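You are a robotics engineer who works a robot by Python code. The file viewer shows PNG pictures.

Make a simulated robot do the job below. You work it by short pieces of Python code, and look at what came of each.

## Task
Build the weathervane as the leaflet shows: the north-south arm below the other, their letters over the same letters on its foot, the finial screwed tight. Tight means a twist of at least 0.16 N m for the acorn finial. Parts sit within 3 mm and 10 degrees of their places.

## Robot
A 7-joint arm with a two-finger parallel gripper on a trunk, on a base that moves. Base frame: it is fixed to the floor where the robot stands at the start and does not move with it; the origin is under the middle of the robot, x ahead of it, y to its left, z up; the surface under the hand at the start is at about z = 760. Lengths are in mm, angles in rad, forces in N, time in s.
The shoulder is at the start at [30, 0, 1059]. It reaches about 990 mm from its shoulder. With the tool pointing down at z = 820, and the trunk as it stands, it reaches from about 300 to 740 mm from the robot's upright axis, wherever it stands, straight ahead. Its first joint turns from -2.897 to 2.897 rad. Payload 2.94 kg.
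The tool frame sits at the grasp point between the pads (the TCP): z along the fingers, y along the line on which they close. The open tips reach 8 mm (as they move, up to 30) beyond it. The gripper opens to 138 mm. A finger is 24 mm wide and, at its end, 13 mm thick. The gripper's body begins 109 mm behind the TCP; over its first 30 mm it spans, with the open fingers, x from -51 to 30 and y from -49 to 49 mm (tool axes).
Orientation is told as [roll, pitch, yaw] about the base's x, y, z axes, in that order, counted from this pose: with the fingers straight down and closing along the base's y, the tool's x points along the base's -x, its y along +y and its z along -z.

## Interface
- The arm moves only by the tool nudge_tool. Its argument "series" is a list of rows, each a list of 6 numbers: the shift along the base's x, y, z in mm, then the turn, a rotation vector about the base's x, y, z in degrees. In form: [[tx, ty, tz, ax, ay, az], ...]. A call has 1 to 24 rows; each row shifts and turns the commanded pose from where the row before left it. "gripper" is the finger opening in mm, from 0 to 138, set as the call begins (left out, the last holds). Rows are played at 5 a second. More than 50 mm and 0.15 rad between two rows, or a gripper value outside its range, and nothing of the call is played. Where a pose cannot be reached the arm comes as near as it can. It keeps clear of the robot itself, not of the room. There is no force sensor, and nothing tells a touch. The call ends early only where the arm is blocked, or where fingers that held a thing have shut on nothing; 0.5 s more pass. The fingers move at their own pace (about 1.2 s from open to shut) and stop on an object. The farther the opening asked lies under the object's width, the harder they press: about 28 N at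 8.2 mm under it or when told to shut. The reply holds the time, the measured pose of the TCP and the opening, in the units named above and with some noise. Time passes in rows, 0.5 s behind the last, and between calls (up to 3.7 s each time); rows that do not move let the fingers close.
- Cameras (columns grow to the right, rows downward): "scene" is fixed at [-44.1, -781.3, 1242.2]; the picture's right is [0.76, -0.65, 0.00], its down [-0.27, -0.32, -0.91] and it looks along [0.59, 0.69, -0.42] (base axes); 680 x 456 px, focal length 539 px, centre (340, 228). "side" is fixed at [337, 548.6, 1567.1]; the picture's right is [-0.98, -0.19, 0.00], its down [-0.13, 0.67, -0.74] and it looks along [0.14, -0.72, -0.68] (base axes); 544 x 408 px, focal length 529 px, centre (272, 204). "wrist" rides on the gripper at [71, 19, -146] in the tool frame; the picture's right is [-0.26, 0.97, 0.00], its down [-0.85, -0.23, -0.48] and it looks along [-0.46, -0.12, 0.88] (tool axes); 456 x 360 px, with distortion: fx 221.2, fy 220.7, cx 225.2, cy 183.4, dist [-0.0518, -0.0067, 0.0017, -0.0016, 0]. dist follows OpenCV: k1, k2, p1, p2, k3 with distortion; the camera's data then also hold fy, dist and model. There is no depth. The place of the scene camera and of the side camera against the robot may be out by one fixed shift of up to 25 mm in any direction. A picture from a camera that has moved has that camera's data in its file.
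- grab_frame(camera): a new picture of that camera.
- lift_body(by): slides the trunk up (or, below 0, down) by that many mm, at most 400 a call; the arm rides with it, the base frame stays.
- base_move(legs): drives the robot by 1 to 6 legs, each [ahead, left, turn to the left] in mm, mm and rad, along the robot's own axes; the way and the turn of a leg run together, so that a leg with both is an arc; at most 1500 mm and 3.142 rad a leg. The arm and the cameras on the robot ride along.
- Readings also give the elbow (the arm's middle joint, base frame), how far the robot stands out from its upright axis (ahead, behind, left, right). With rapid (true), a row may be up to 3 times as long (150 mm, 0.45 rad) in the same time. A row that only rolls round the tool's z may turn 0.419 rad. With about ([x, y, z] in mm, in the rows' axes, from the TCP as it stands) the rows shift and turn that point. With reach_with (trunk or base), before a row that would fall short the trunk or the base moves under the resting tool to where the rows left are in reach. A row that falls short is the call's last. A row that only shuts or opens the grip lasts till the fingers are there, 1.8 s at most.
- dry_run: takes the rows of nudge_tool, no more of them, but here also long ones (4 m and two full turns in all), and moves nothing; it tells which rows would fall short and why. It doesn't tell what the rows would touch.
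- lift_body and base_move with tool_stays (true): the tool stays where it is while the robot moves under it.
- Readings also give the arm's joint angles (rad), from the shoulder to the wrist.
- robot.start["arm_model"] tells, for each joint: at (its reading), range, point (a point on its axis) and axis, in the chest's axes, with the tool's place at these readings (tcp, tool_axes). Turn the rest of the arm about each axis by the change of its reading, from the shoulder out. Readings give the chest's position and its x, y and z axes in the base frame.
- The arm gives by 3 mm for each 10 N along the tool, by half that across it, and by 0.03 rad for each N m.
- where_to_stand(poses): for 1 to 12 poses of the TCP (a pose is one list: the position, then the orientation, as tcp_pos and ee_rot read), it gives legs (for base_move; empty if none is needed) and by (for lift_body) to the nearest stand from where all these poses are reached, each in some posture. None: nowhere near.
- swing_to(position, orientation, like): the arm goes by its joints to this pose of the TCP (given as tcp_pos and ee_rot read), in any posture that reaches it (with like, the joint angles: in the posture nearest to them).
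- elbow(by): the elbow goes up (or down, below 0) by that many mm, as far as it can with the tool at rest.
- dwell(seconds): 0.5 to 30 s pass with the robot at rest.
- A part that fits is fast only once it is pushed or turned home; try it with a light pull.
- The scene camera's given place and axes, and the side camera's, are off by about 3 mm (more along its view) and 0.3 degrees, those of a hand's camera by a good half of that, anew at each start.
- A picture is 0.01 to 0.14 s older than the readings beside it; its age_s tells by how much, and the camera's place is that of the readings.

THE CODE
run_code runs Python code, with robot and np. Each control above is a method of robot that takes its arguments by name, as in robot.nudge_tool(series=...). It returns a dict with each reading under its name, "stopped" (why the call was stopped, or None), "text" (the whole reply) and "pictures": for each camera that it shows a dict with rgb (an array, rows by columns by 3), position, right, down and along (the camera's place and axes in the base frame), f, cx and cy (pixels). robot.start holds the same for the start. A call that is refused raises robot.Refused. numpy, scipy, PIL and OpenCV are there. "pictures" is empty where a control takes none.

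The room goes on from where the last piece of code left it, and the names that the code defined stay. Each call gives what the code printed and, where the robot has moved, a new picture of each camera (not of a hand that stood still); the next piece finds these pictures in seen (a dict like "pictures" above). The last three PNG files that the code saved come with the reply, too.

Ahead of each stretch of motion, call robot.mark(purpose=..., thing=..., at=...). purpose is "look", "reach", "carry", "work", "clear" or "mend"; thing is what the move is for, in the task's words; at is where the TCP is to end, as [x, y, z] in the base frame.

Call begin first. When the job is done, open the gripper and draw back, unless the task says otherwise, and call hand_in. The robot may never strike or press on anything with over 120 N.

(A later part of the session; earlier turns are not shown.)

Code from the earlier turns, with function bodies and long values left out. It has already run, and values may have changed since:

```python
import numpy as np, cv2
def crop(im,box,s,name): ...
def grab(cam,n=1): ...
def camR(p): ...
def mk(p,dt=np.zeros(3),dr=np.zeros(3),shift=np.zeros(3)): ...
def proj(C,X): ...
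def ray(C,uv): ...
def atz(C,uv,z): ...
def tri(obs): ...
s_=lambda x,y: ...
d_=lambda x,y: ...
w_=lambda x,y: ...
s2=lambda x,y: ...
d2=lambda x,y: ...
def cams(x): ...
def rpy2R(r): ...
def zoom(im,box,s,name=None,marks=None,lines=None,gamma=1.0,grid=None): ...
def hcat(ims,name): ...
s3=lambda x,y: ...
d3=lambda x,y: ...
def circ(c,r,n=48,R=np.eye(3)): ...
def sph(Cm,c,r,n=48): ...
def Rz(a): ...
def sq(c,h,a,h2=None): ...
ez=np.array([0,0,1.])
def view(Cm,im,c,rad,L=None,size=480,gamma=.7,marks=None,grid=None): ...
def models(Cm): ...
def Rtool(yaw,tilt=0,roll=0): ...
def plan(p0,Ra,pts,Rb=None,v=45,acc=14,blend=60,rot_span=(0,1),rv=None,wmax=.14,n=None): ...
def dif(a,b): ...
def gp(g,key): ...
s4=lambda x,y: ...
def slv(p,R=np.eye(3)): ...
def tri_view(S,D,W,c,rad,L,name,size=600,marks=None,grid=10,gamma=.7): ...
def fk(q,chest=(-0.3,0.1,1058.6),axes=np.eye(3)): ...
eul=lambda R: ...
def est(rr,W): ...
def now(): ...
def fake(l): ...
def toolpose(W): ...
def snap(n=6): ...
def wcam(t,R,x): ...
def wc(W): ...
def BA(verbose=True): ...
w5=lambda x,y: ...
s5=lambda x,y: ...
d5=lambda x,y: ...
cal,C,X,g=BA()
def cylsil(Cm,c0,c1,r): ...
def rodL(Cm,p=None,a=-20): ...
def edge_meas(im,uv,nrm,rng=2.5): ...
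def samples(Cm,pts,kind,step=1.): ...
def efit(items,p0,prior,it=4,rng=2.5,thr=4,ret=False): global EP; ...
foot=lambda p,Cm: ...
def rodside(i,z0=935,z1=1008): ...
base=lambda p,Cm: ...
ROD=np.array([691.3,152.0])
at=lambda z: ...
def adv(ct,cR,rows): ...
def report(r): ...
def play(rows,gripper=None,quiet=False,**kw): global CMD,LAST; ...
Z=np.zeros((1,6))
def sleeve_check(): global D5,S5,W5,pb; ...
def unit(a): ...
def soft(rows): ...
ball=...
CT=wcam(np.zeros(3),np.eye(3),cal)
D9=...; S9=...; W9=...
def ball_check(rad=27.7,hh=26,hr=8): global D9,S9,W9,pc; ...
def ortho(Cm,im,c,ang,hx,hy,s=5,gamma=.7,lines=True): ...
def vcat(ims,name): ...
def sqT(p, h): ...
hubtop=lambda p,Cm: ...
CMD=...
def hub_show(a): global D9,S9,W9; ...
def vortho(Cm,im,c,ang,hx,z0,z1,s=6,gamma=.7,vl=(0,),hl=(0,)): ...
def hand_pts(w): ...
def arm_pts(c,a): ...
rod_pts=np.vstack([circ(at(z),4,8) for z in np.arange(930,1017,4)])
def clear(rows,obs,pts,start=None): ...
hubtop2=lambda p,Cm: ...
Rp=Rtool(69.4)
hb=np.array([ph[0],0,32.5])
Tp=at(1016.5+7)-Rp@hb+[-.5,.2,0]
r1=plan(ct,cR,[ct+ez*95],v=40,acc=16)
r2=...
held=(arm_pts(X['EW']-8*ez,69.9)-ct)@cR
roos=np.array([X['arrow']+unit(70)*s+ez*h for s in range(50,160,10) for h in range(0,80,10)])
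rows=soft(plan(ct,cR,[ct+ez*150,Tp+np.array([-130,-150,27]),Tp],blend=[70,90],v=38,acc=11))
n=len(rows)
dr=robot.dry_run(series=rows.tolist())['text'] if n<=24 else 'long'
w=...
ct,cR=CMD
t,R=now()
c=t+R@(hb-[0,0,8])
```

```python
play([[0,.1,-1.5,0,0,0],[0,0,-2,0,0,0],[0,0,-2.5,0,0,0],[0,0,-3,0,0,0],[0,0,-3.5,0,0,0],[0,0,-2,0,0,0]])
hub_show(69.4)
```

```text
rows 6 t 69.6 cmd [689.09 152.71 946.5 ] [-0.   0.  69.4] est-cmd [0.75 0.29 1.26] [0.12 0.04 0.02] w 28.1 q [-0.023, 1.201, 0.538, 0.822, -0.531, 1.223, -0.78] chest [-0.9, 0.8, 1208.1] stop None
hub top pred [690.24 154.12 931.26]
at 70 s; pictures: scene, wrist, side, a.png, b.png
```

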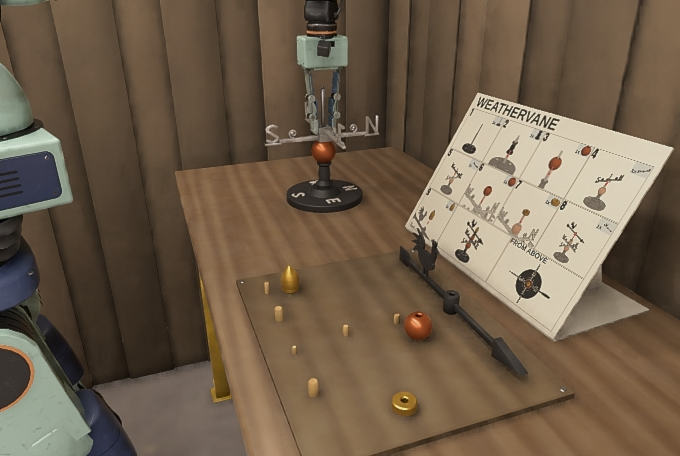

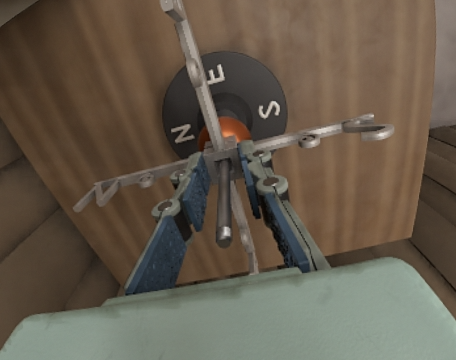

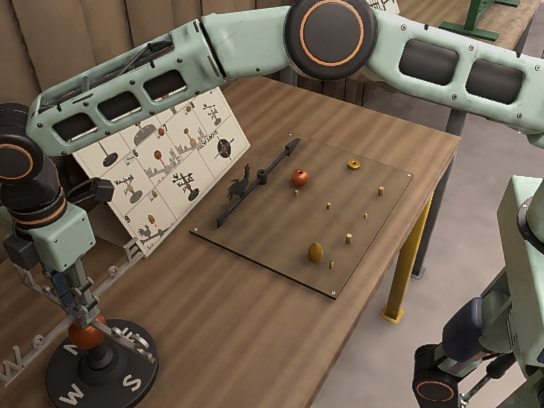

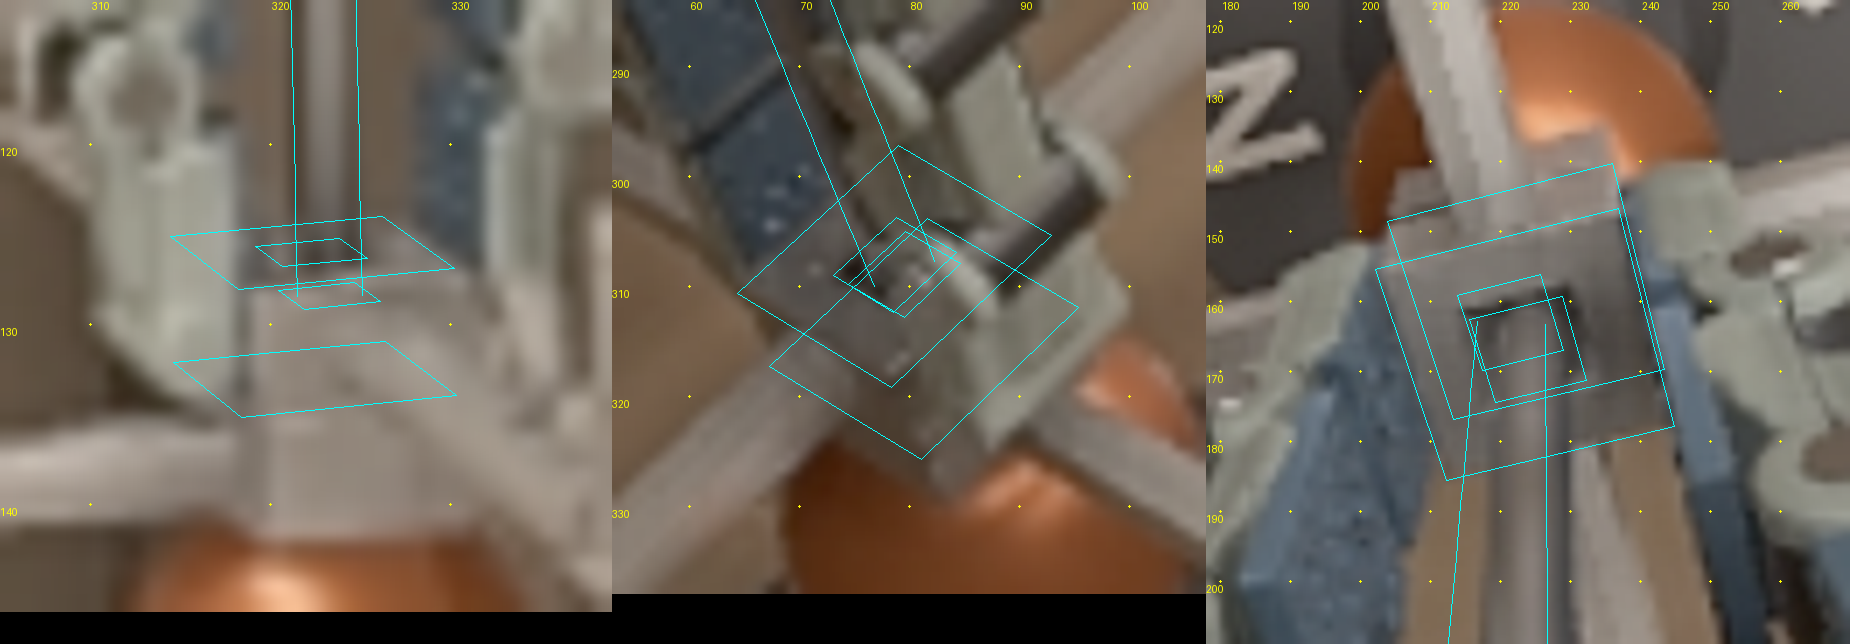

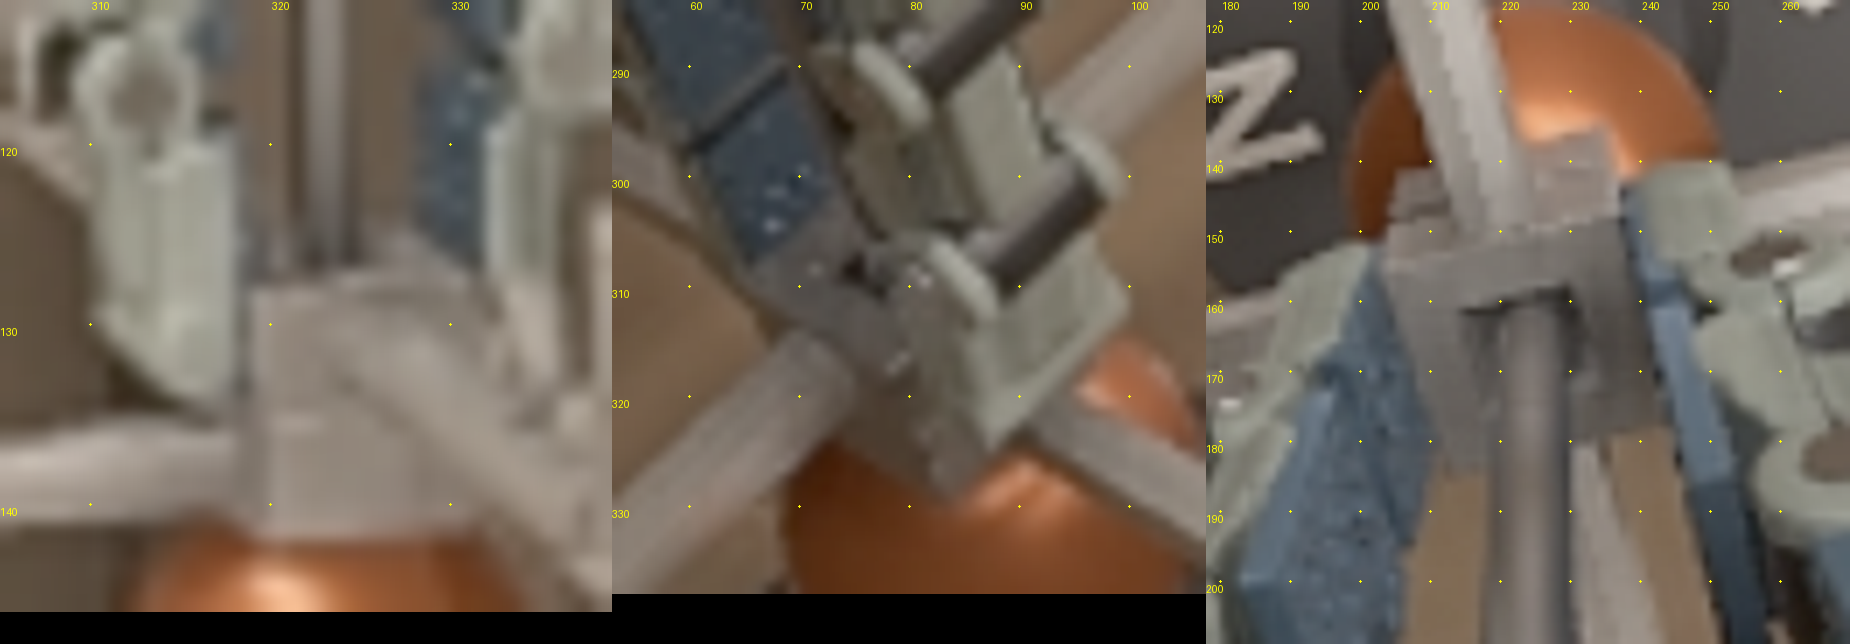

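```python
ct,cR=CMD
built=np.vstack([rod_pts,arm_pts(at(906.5),-20.5),arm_pts(at(922.5),69.5)])
Rg=Rtool(42); Tg=X['small']+ez*17.5+[-.5,.5,0]; pre=Tg+ez*38
rows=np.vstack([Z,soft(plan(ct,cR,[ct+ez*115+unit(-110)*15,at(1060)+unit(-112)*170,pre+ez*70,pre],Rg,blend=[55,80,55],rot_span=(.25,.85),acc=12,v=48))])
cl=clear(rows,np.vstack([built,roos]),hand_pts(56));print(cl)
dr=robot.dry_run(series=rows.tolist())['text'];print(len(rows),dr)
if 'every row' in dr and min(cl[2:])>15:
    robot.mark(purpose='clear',thing='east-west arm',at=(ct+ez*115).round(1).tolist())
    play(rows[:1],gripper=56)
    robot.mark(purpose='reach',thing='small ball',at=Tg.round(1).tolist())
    play(rows[1:])
    S6,D6,W6=snap(); t,R=now()
    tri_view(S6,D6,W6,X['small'],55,lambda cm:[sph(cm,X['small'],20),circ(X['small']+19*ez,5)],'a.png')
    print(efit([(CT,W6['rgb'],ball,'hull',None)],np.r_[R.T@(X['small']-t),20],[1.5,1.5,.2,1],ret=True),R.T@(X['small']-t))
    hcat([view(C[k],v['rgb'],at(900),150,size=850,gamma=.7) for k,v in(('S',S6),('D',D6))],'b.png')
```

```text
[5, 8, 17, 22, 22, 40, 71, 68, 72, 97, 128, 99, 82, 67, 54, 52, 67, 92, 98, 99, 99]
21 every row is in reach
rows 1 t 70.3 cmd [689.09 152.71 946.5 ] [-0.   0.  69.4] est-cmd [0.18 0.75 0.5 ] [ 0.07 -0.03  0.04] w 55.8 q [-0.01, 1.206, 0.572, 0.829, -0.567, 1.225, -0.763] chest [-0.5, 1.3, 1208.0] stop None
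rows 20 t 74.7 cmd [ 441.48 -366.76  841.33] [ 0.  0. 42.] est-cmd [0.29 0.56 1.02] [-0.04 -0.21  0.18] w 55.8 q [0.984, 1.028, 0.372, 1.534, -0.518, 0.675, -1.103] chest [0.6, 0.4, 1209.0] stop None
 n [128] mad px 0.23 sd [0.09 0.06 0.2  0.04]
[ 0.02  0.05 56.52 19.46] [ 0.68 -0.76 56.52]
at 75 s; pictures: scene, wrist, side, a.png, b.png
```

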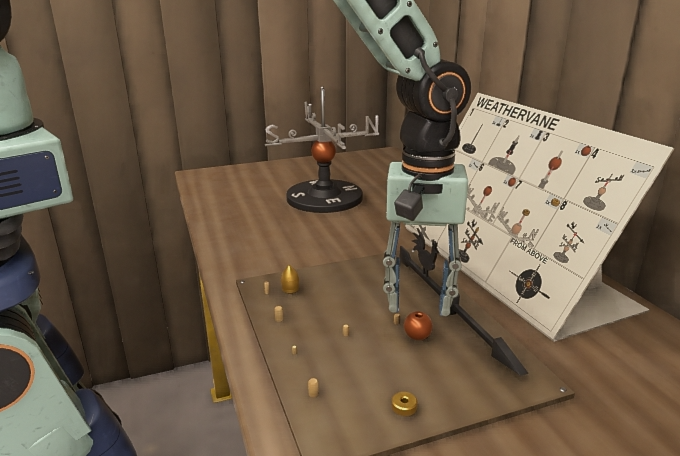

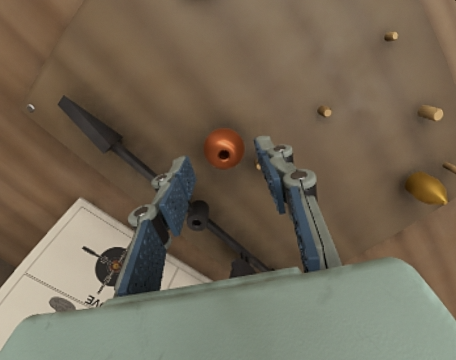

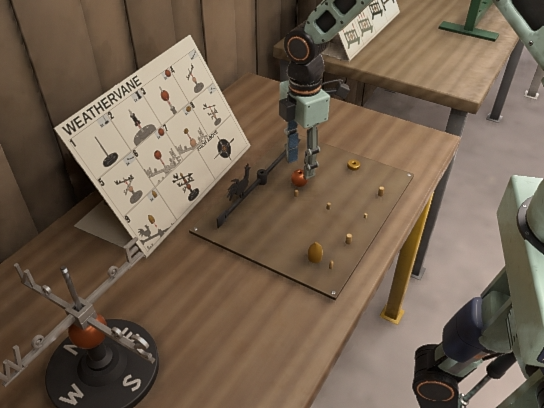

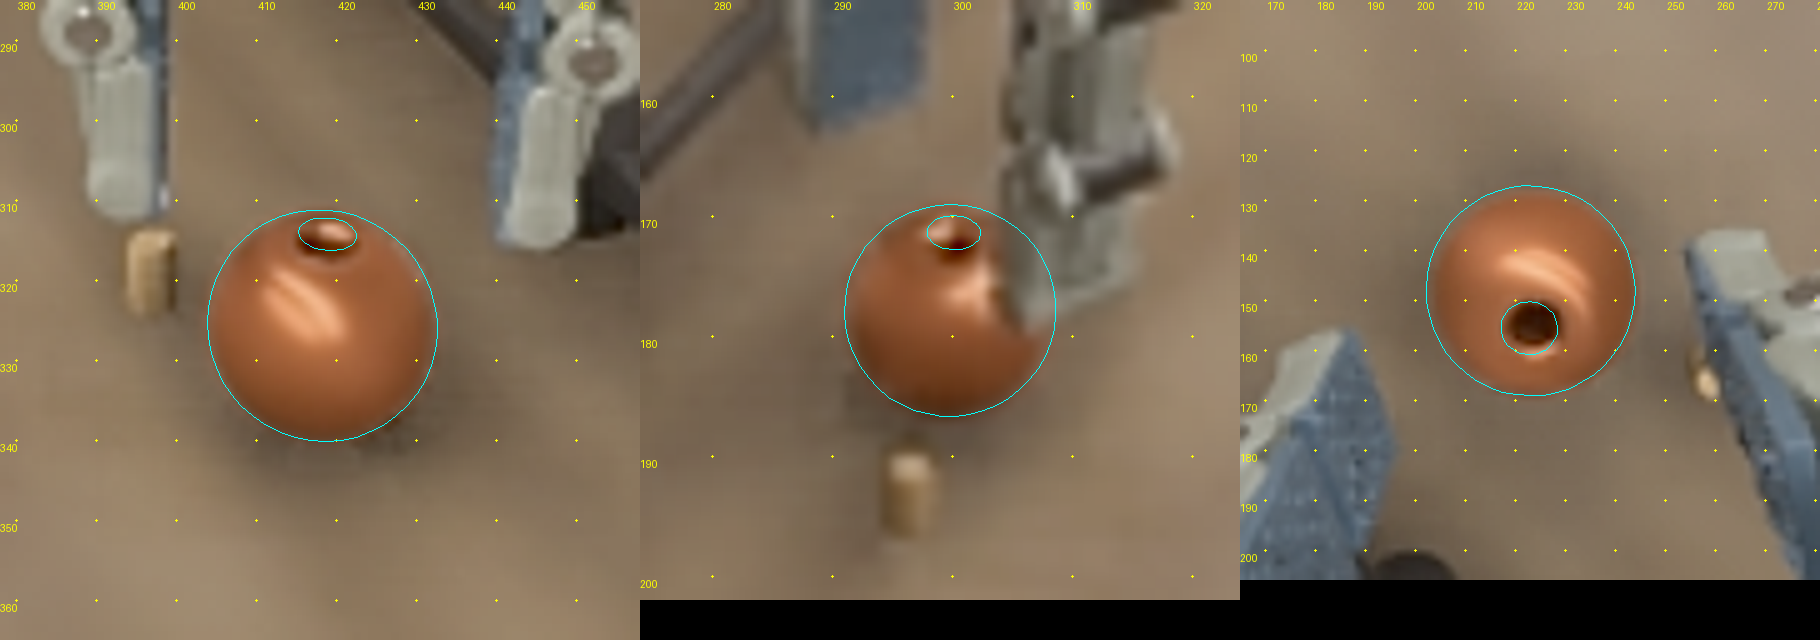

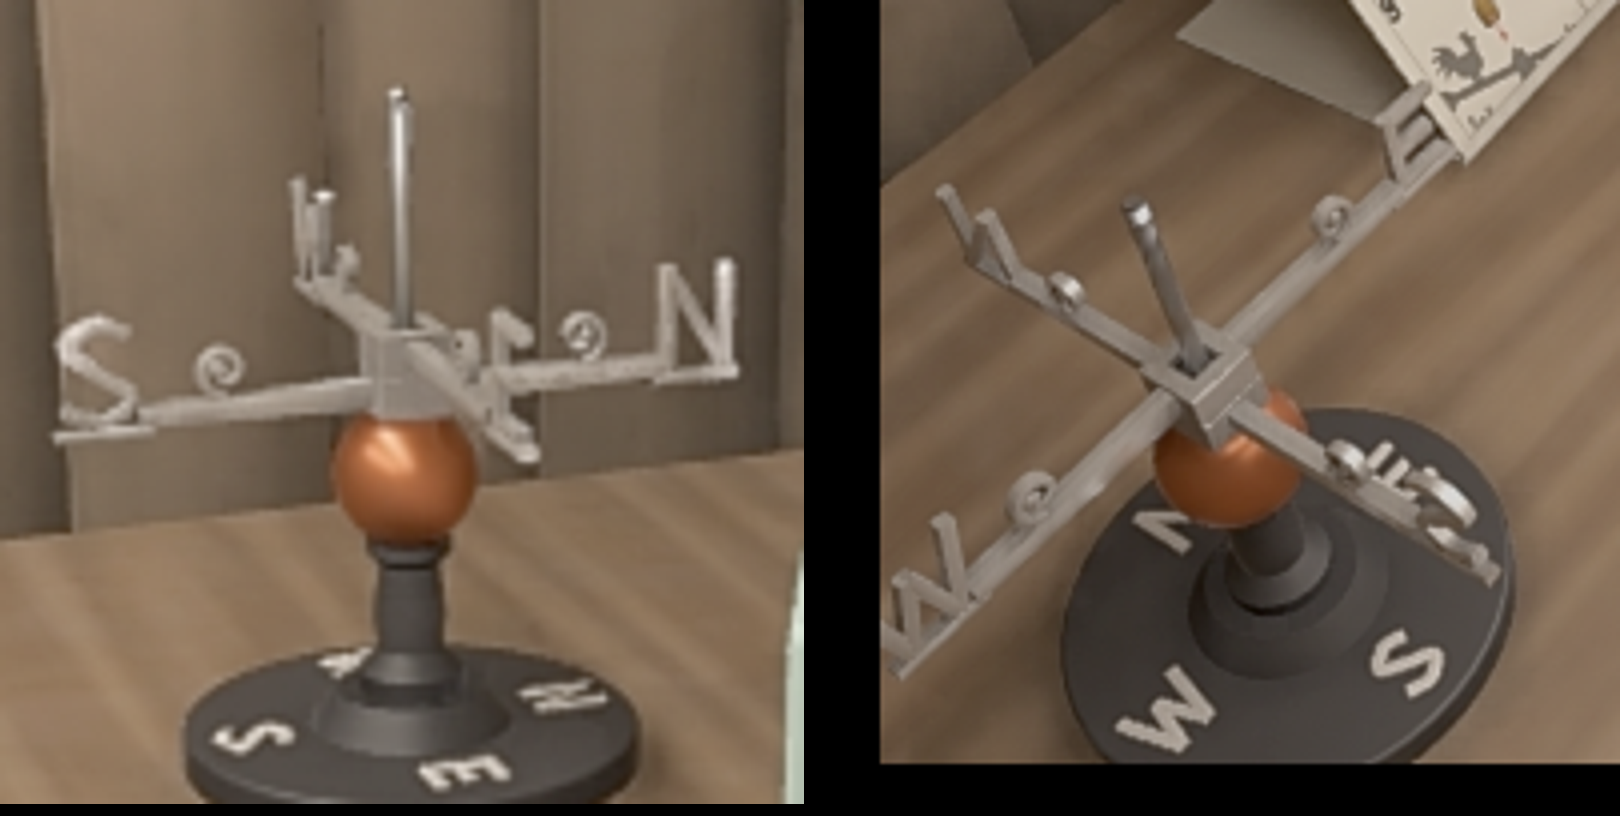

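```python
SB,DB=S6,D6
ct,cR=CMD
play(soft(plan(ct,cR,[Tg-ez*.7],v=15,acc=6)))
S7,D7,W7=snap(); t,R=now()
pw=efit([(CT,W7['rgb'],ball,'hull',None)],np.r_[R.T@(X['small']-t),19.5],[1.5,1.5,.2,1],ret=True);print(pw,R.T@(X['small']-t))
print(efit([(C['S'],SB['rgb'],foot,'hull',None),(C['D'],DB['rgb'],foot,'hull',None)],np.r_[ROD,774,90],[3,3,3,2],ret=True))
```

```text
rows 6 t 76.2 cmd [ 441.48 -366.76  802.63] [ 0.  0. 42.] est-cmd [0.64 0.03 0.61] [-0.05 -0.22  0.18] w 55.8 q [0.962, 1.108, 0.342, 1.499, -0.536, 0.625, -1.093] chest [0.5, 0.4, 1209.0] stop None
 n [153] mad px 0.18 sd [0.09 0.05 0.2  0.04]
[ 0.54 -0.36 17.41 19.89] [ 0.51 -0.24 17.41]
 n [174, 234] mad px 0.12 sd [0.05 0.06 0.07 0.03]
[691.18 152.09 773.51  90.02]
at 76 s; pictures: scene, wrist, side
```

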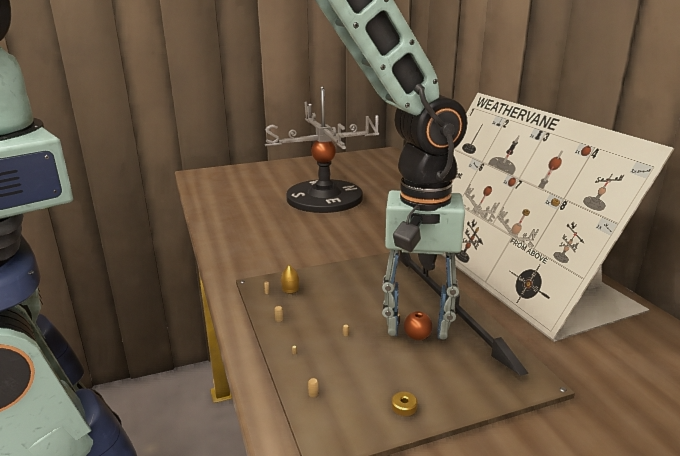

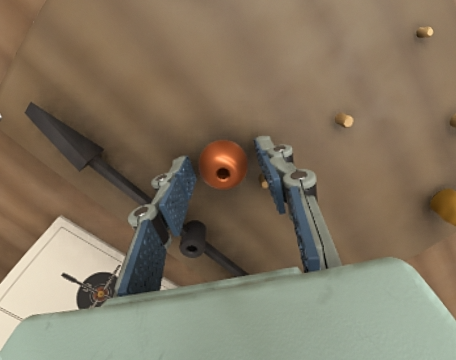

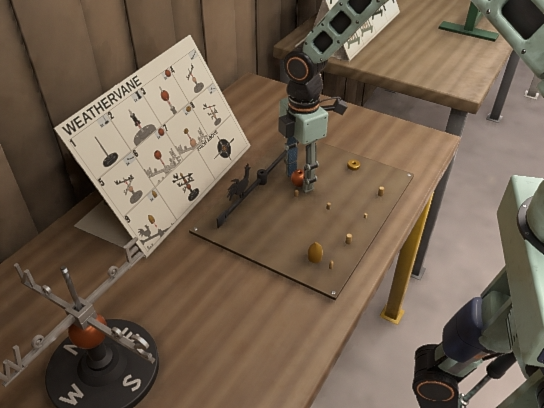

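```python
r=play(Z,gripper=28)
S8,D8,W8=snap(); t,R=now()
pw=efit([(CT,W8['rgb'],ball,'hull',None)],pw,[1.5,1.5,.2,1],ret=True);print(pw)
hc=np.array([pw[0],0,17.4])
if 36<r['width']<42:
    ct,cR=CMD; Rp=cR; Tp=np.array([689.6,153.6,1016.5+18.3+6.5])-Rp@hc
    rows=soft(plan(ct,cR,[ct+ez*140,Tp+np.array([-75,-150,20]),Tp],Rp,blend=[80,90],v=47,acc=11))
    cl=clear(rows,np.vstack([built,roos]),np.vstack([hand_pts(40),circ(hc+[0,0,18.3],8)]));print(cl)
    dr=robot.dry_run(series=rows.tolist())['text'];print(len(rows),dr)
    if 'every row' in dr:
        robot.mark(purpose='carry',thing='small ball',at=(at(949)-Rp@hc).round(1).tolist())
        play(rows)
        ball_check(20,18.3,5)
        hcat([zoom(w['rgb'],(190,130,260,200),8,grid=10) for w in(W7,W8,W9)],'b.png')
        print('foot by wrist',efit([(wc(W9),W9['rgb'],foot,'hull',lambda u,n:u[:,1]<138)],np.r_[ROD,773.5,90],[3,3,.5,2],ret=True))
```

```text
rows 1 t 77.0 cmd [ 441.48 -366.76  802.63] [ 0.  0. 42.] est-cmd [ 0.96 -0.06  0.5 ] [-0.1  -0.3   0.18] w 38.7 q [0.962, 1.108, 0.342, 1.499, -0.536, 0.623, -1.093] chest [0.5, 0.4, 1209.0] stop None
 n [148] mad px 0.22 sd [0.1  0.05 0.2  0.04]
[ 0.62  0.12 17.41 19.81]
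[79, 88, 99, 96, 86, 80, 81, 93, 106, 120, 141, 111, 87, 74, 72, 49, 23, 10, 9, 9]
20 every row is in reach
rows 20 t 81.3 cmd [ 690.06  154.02 1058.7 ] [ 0.  0. 42.] est-cmd [ 0.32 -2.23  1.09] [ 0.06 -0.14  0.09] w 38.7 q [-0.052, 1.073, 0.51, 0.724, -0.449, 1.417, -0.349] chest [0.6, 0.3, 1208.4] stop None
 n [44, 37] mad px 0.13 sd [0.1  0.11 0.15 0.05]
pred [ 689.97  151.38 1042.39] seen [ 690.44  151.21 1041.8    19.84]
 n [221] mad px 0.15 sd [0.11 0.07 0.5  0.12]
foot by wrist [690.79 152.43 773.5   90.36]
at 81 s; pictures: scene, wrist, side, a.png, b.png
```

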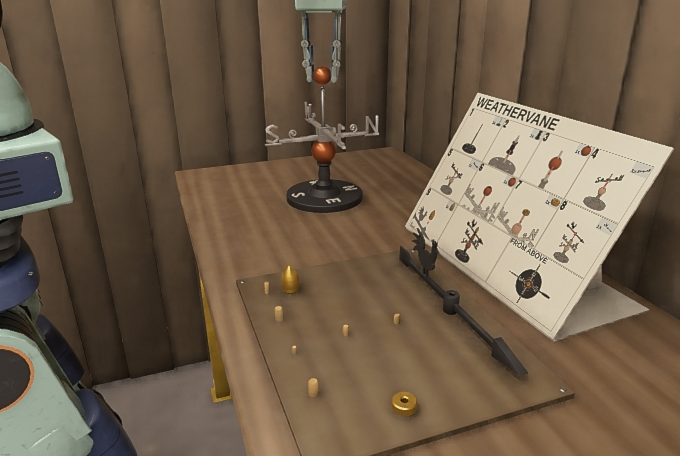

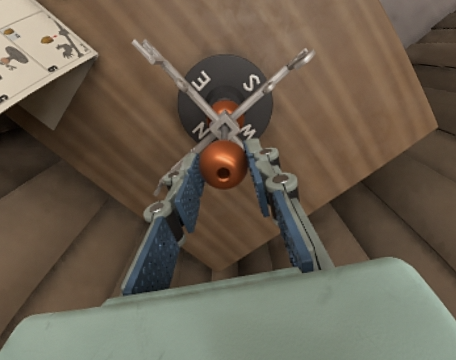

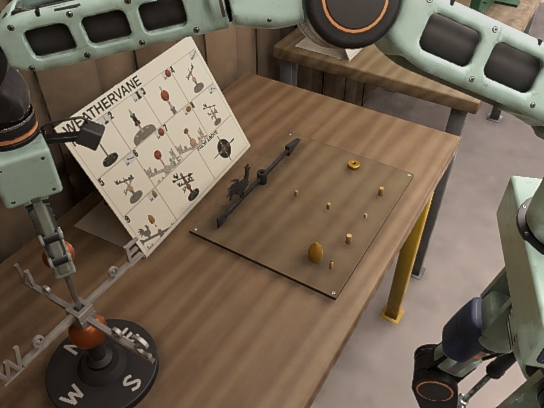

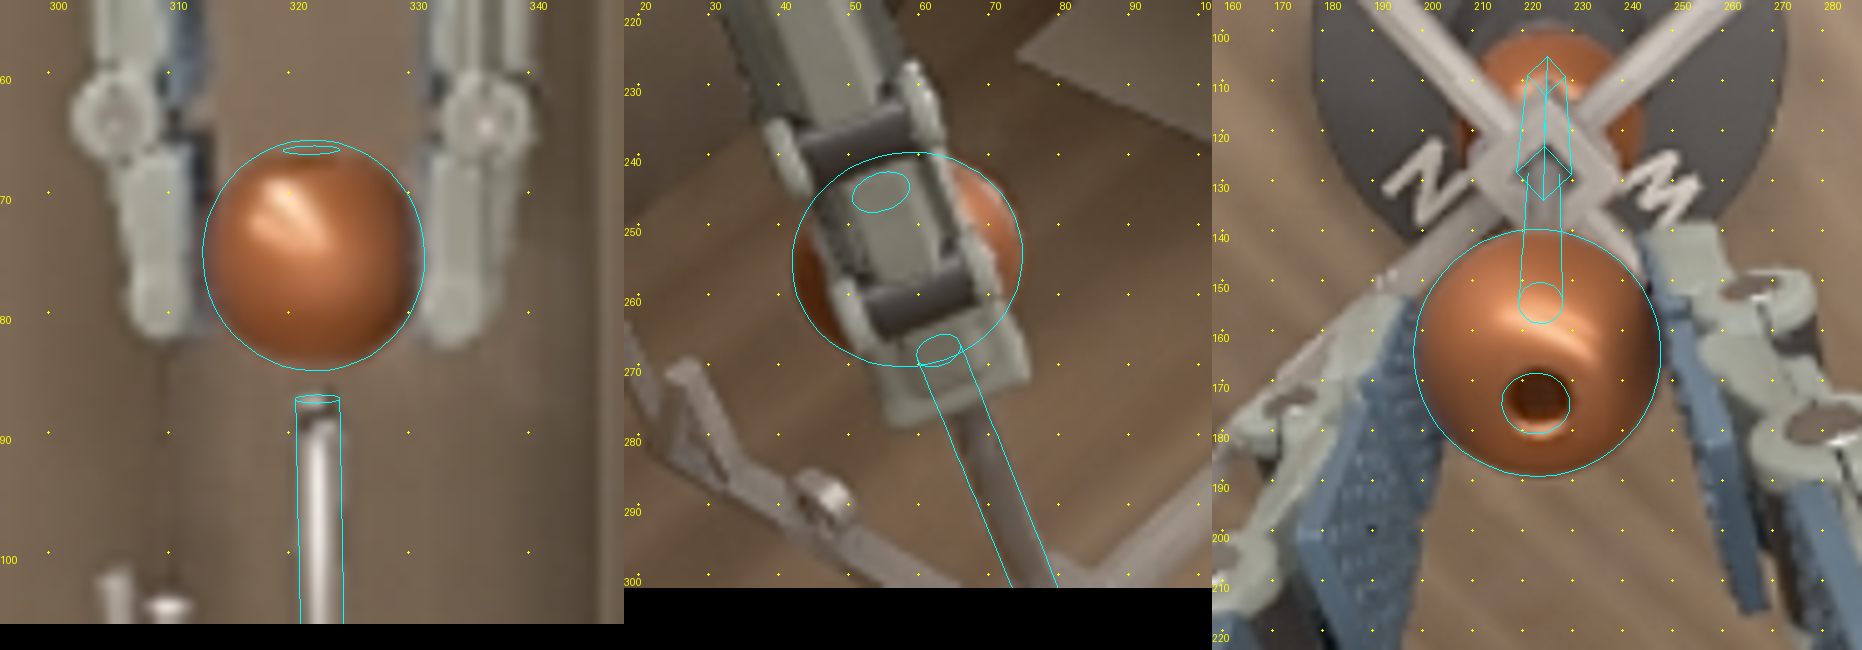

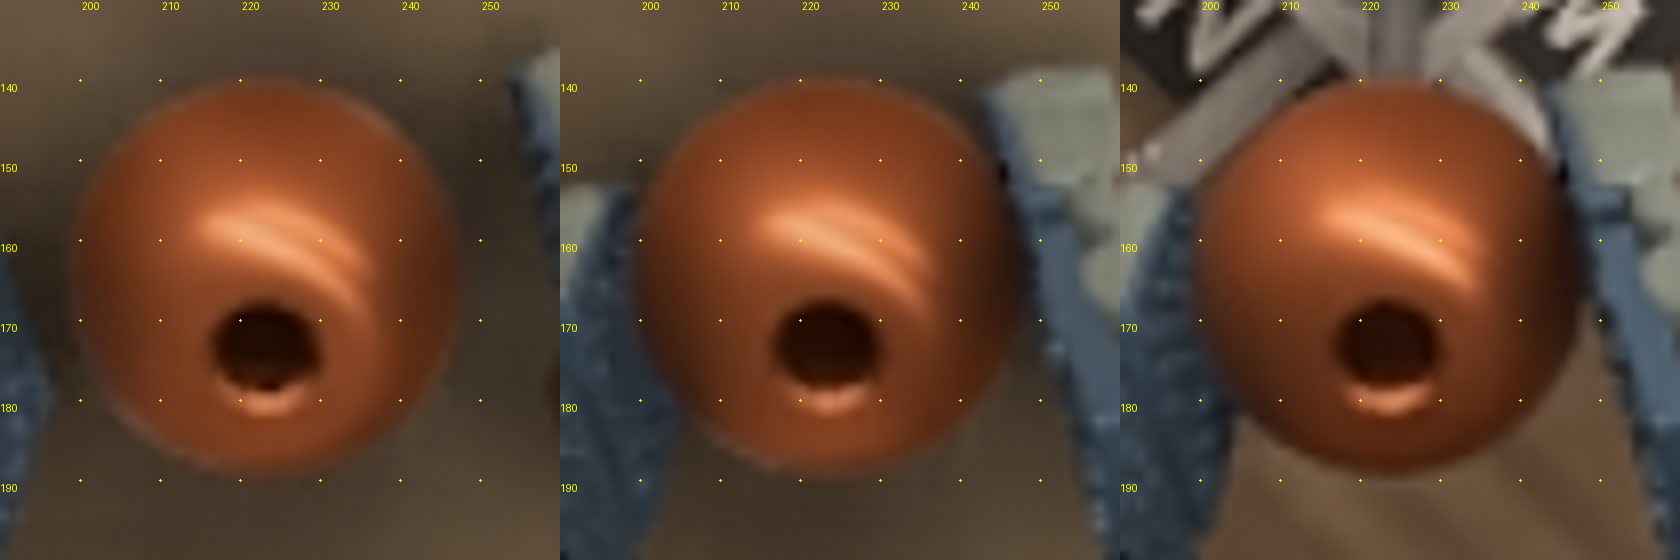

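```python
play([[.6,.2,-2,0,0,0],[0,0,-3,0,0,0],[0,0,-3,0,0,0],[0,0,-3.5,0,0,0],[0,0,-4,0,0,0],[0,0,-2.5,0,0,0]])
ball_check(20,18.3,5)
hcat([zoom(w['rgb'],(190,130,260,200),8,grid=10) for w in(W8,W9)],'b.png')
```

```text
rows 6 t 82.7 cmd [ 690.66  154.22 1040.7 ] [ 0.  0. 42.] est-cmd [ 0.2  -0.69  3.06] [-0.08 -0.13  0.05] w 38.7 q [-0.054, 1.089, 0.503, 0.74, -0.452, 1.388, -0.342] chest [0.2, 0.0, 1208.5] stop None
 n [47, 37] mad px 0.13 sd [0.11 0.12 0.16 0.05]
pred [ 690.44  153.08 1026.36] seen [ 690.89  152.46 1026.3    19.89]
at 83 s; pictures: scene, wrist, side, a.png, b.png
```

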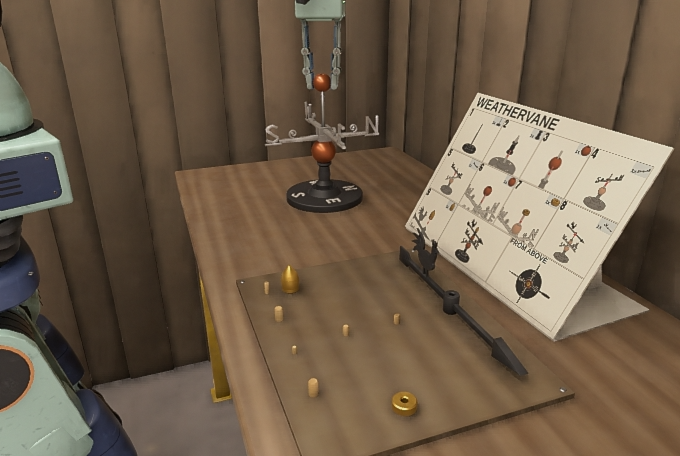

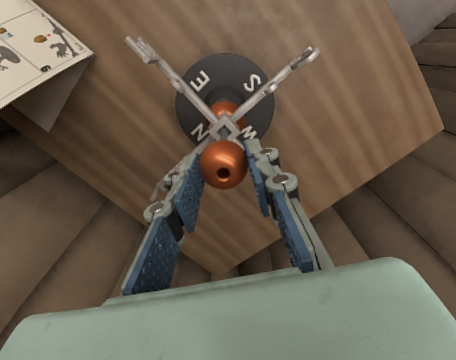

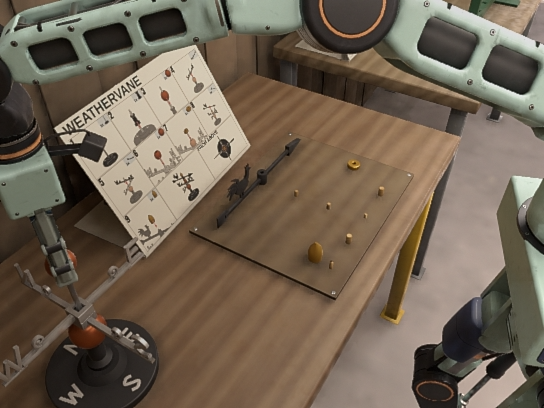

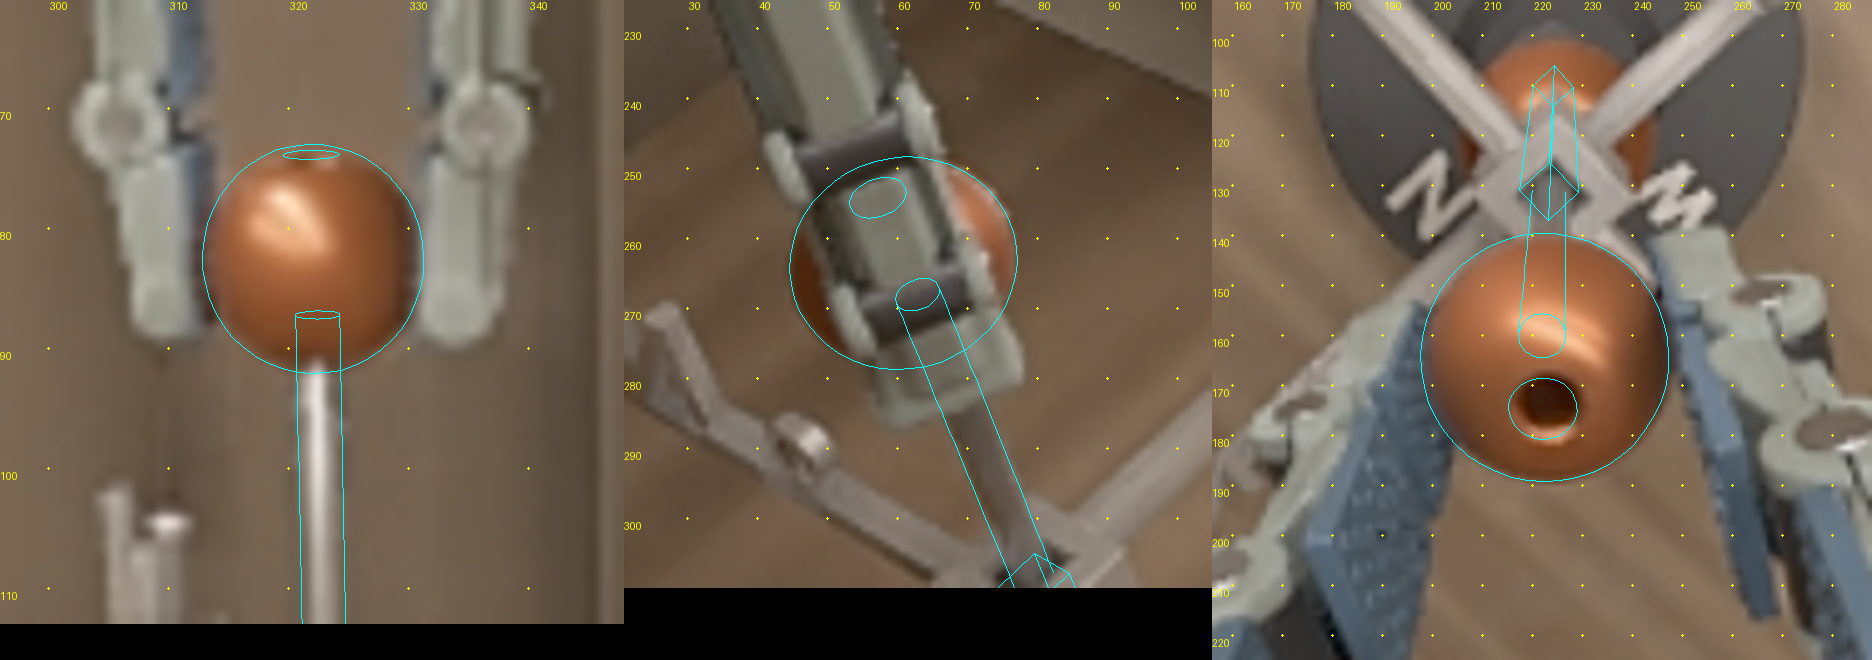

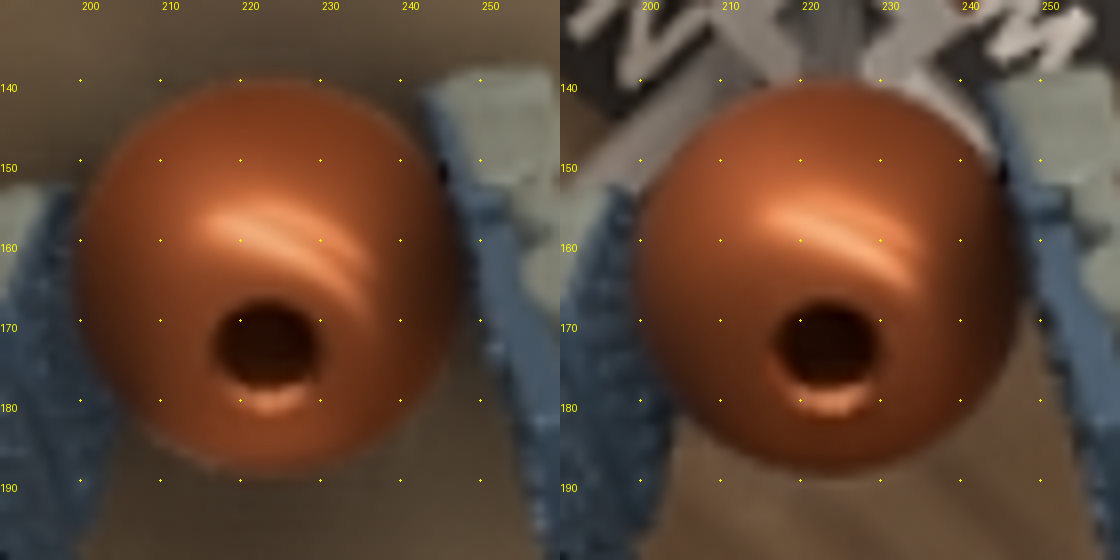

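```python
play([[.3,-.9,-.5,0,0,0],[0,0,-2,0,0,0],[0,0,-3,0,0,0],[0,0,-2.5,0,0,0]])
ball_check(20,18.3,5)
```

```text
rows 4 t 83.8 cmd [ 690.96  153.32 1032.7 ] [ 0.  0. 42.] est-cmd [ 0.21 -0.11  0.71] [-0.09  0.08  0.21] w 38.7 q [-0.054, 1.101, 0.499, 0.744, -0.452, 1.375, -0.346] chest [0.3, 0.1, 1208.4] stop None
 n [44, 34] mad px 0.11 sd [0.11 0.12 0.16 0.06]
pred [ 690.69  152.76 1016.01] seen [ 691.27  151.96 1016.09   19.77]
at 84 s; pictures: scene, wrist, side, a.png
```

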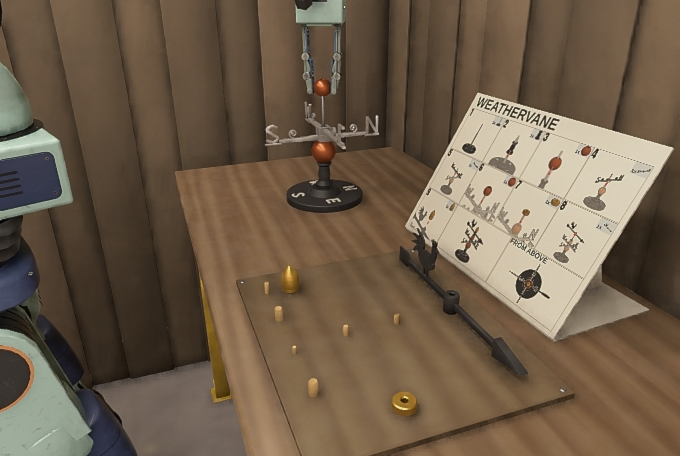

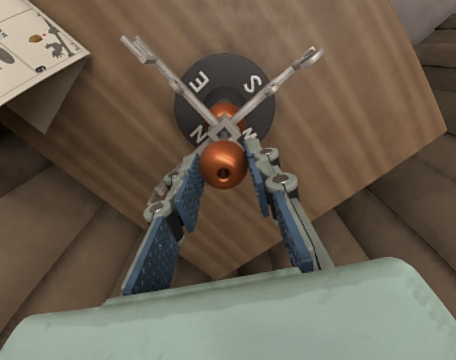

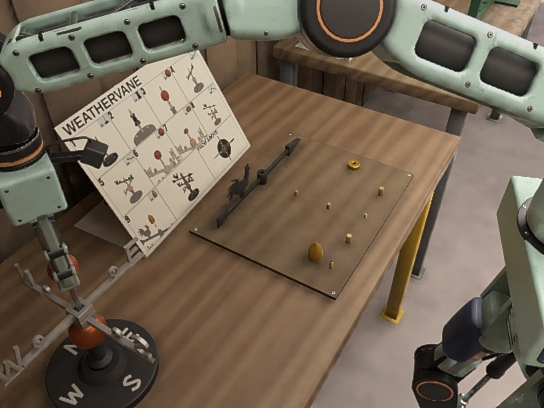

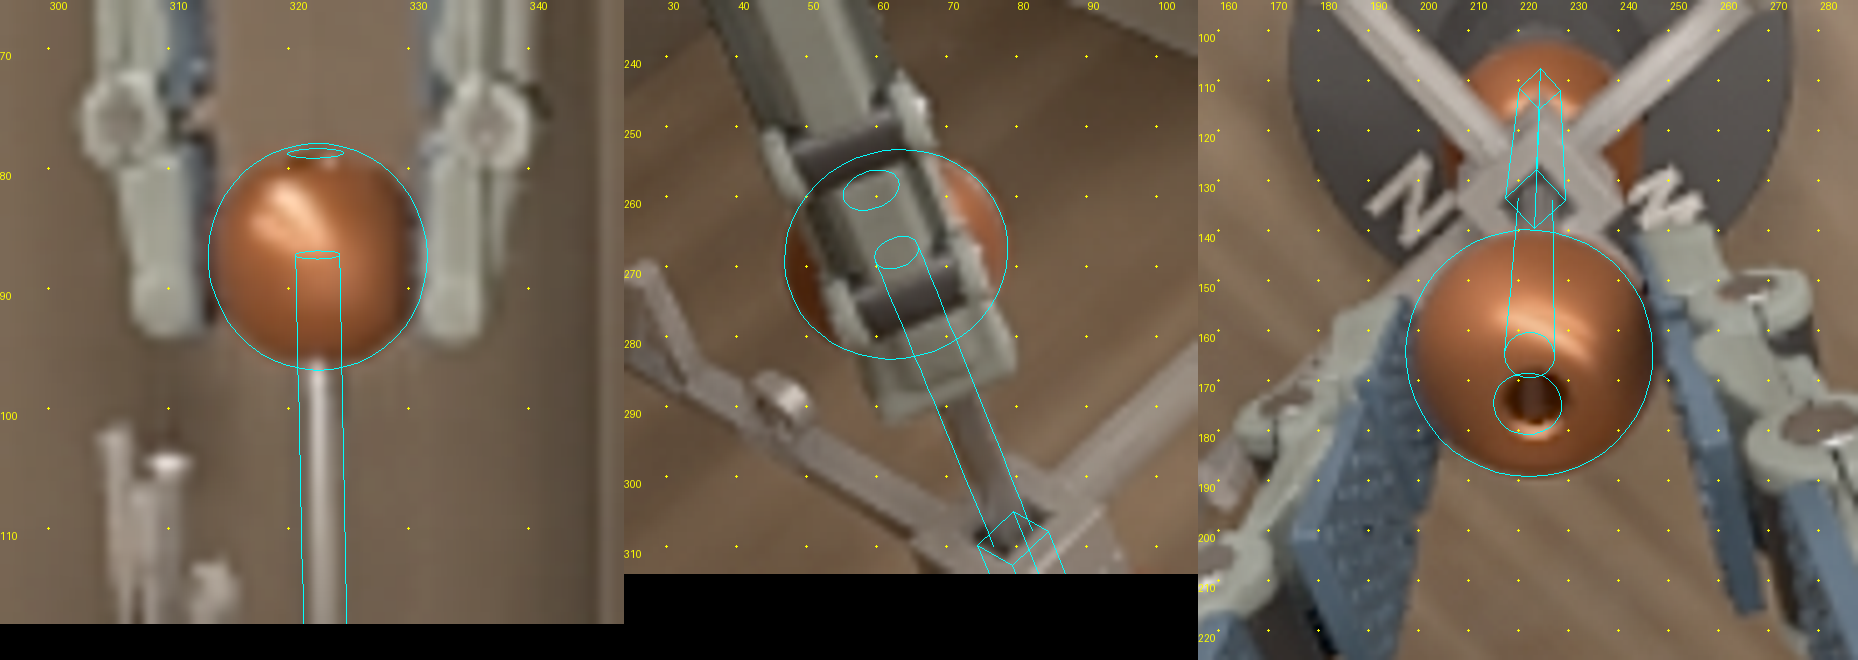

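```python
ct,cR=CMD
play(plan(ct,cR,[ct+[0,0,948.6-1015.8]],v=11,acc=4))
ball_check(20,18.3,5)
```

```text
rows 8 t 85.7 cmd [690.96 153.32 965.5 ] [ 0.  0. 42.] est-cmd [ 0.04 -0.07  0.23] [ 0.   -0.06  0.23] w 38.7 q [-0.047, 1.164, 0.475, 0.817, -0.461, 1.239, -0.33] chest [0.6, 0.3, 1208.4] stop None
 n [46, 32] mad px 0.25 sd [0.15 0.15 0.21 0.08]
pred [690.56 152.83 948.33] seen [690.93 152.22 948.62  19.92]
at 86 s; pictures: scene, wrist, side, a.png
```

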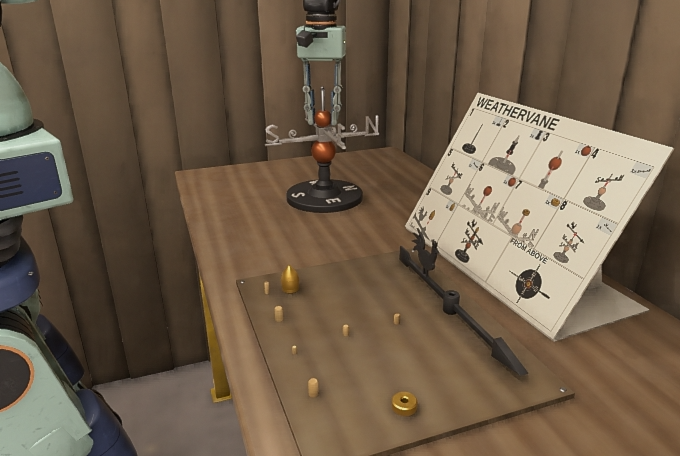

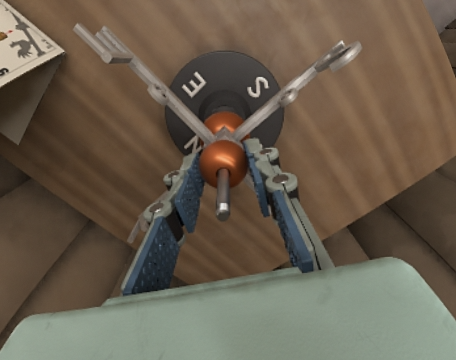

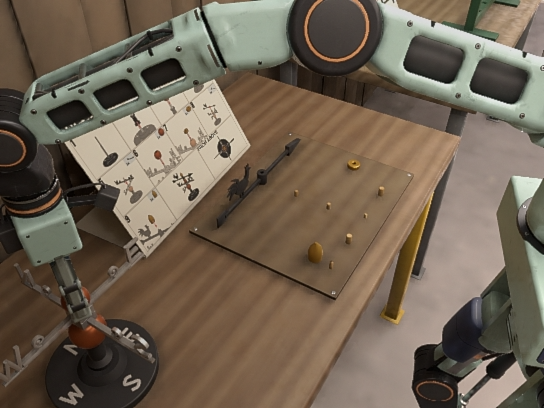

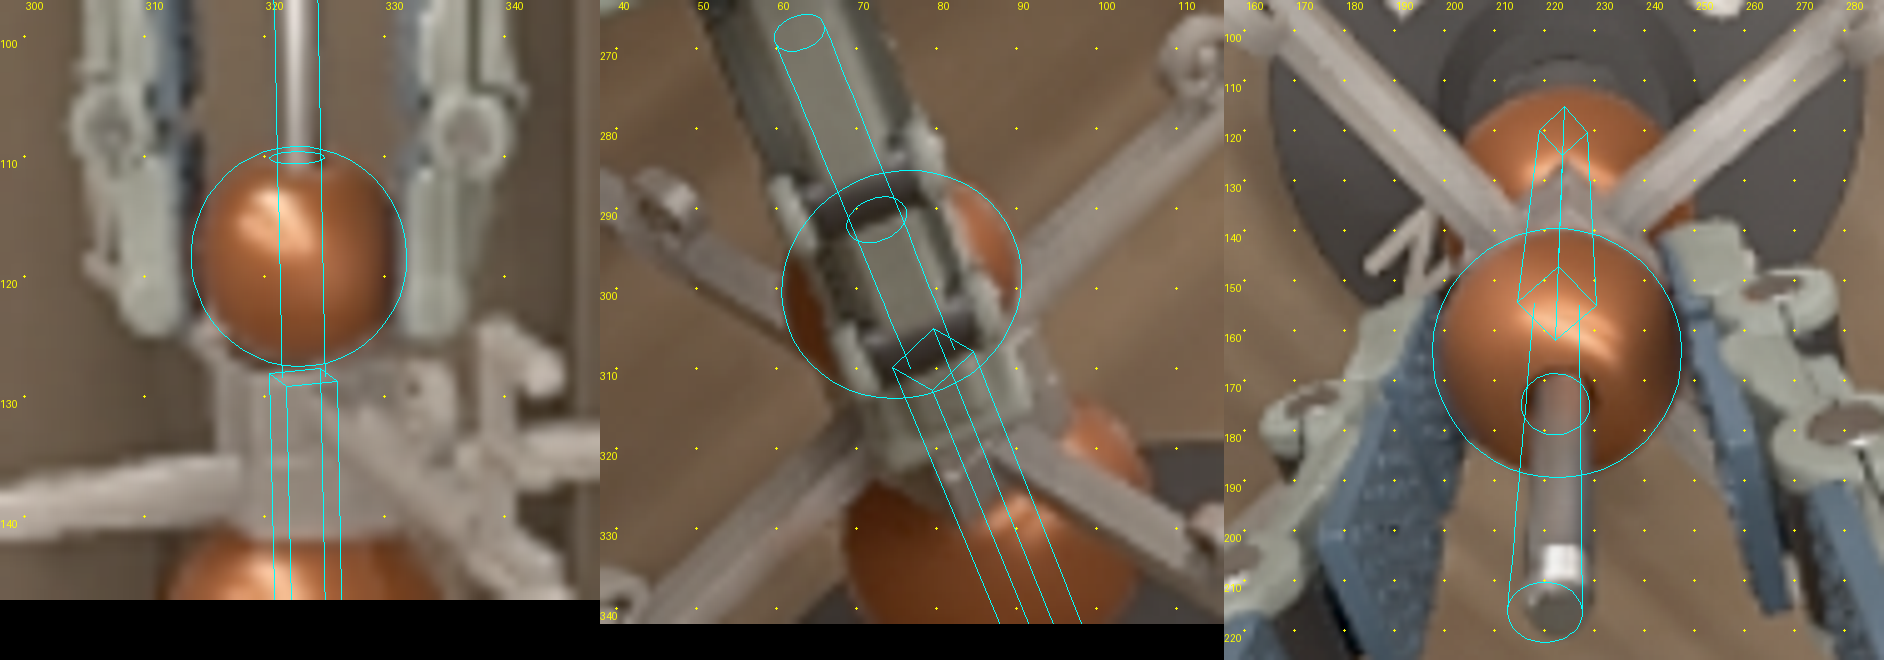

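```python
ct,cR=CMD
Tg=np.r_[X['collar'][:2],799.8]+[-.5,0,0]; pre=Tg+ez*25
rows=np.vstack([Z,soft(plan(ct,cR,[ct+ez*90+unit(-138)*12,at(1052)+unit(-128)*170,pre+ez*65,pre],blend=[50,80,55],acc=13,v=49))])
cl=clear(rows,np.vstack([built,roos]),hand_pts(52));print(cl)
dr=robot.dry_run(series=rows[1:].tolist())['text'];print(len(rows),dr)
def colL(p,R=np.eye(3),up=1): return [circ(p,14,60,R),circ(p-up*R[:,2],15,60,R),circ(p-up*11*R[:,2],15,60,R),circ(p-up*12*R[:,2],14,60,R)]
colW=lambda p,Cm:np.vstack([circ(p[:3]-ez*h,p[3]-d,60) for h,d in((0,1),(1,0),(11,0),(12,1))])
colT=lambda p,Cm:np.vstack([circ(p[:3]+ez*h,p[3]-d,60) for h,d in((0,1),(1,0),(11,0),(12,1))])
if 'every row' in dr and min(cl[2:])>12:
    robot.mark(purpose='clear',thing='small ball',at=(ct+ez*90).round(1).tolist())
    play(rows[:1],gripper=52)
    robot.mark(purpose='reach',thing='brass collar',at=Tg.round(1).tolist())
    play(rows[1:])
    S6,D6,W6=snap(); t,R=now()
    tri_view(S6,D6,W6,X['collar'],50,colL(X['collar']),'a.png')
    print(efit([(CT,W6['rgb'],colT,'hull',None)],np.r_[R.T@(X['collar']-t),15],[1.5,1.5,.2,1],ret=True),R.T@(X['collar']-t))
    print('small ball',efit([(C['S'],S6['rgb'],ball,'hull',lambda u,n:abs(n[:,1])<.85),(C['D'],D6['rgb'],ball,'hull',None)],np.r_[ROD,948.5,20],[3,3,3,.3],ret=True))
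    hcat([view(C[k],v['rgb'],at(940),90,size=750,gamma=.7) for k,v in(('S',S6),('D',D6))],'b.png')
```

```text
[19, 20, 21, 21, 24, 55, 58, 61, 85, 121, 131, 113, 107, 103, 101, 105, 126, 158, 194, 226, 222, 219, 218]
23 every row is in reach
rows 1 t 86.3 cmd [690.96 153.32 965.5 ] [ 0.  0. 42.] est-cmd [ 0.15 -0.13  0.32] [ 0.02 -0.11  0.17] w 52.3 q [-0.047, 1.164, 0.475, 0.817, -0.461, 1.239, -0.328] chest [0.6, 0.3, 1208.4] stop None
rows 22 t 91.1 cmd [ 324.68 -452.07  824.8 ] [ 0.  0. 42.] est-cmd [ 1.73 -1.16 -0.74] [ 0.04 -0.08  0.23] w 52.3 q [1.257, 1.051, 0.379, 1.559, -0.562, 0.642, -1.332] chest [0.6, 0.3, 1208.1] stop None
 n [95] mad px 0.22 sd [0.09 0.06 0.2  0.04]
[-1.11  1.69 44.05 13.4 ] [ 0.2   1.71 44.04]
 n [37, 88] mad px 0.25 sd [0.1  0.12 0.16 0.06]
small ball [690.98 152.29 948.36  19.92]
at 91 s; pictures: scene, wrist, side, a.png, b.png
```

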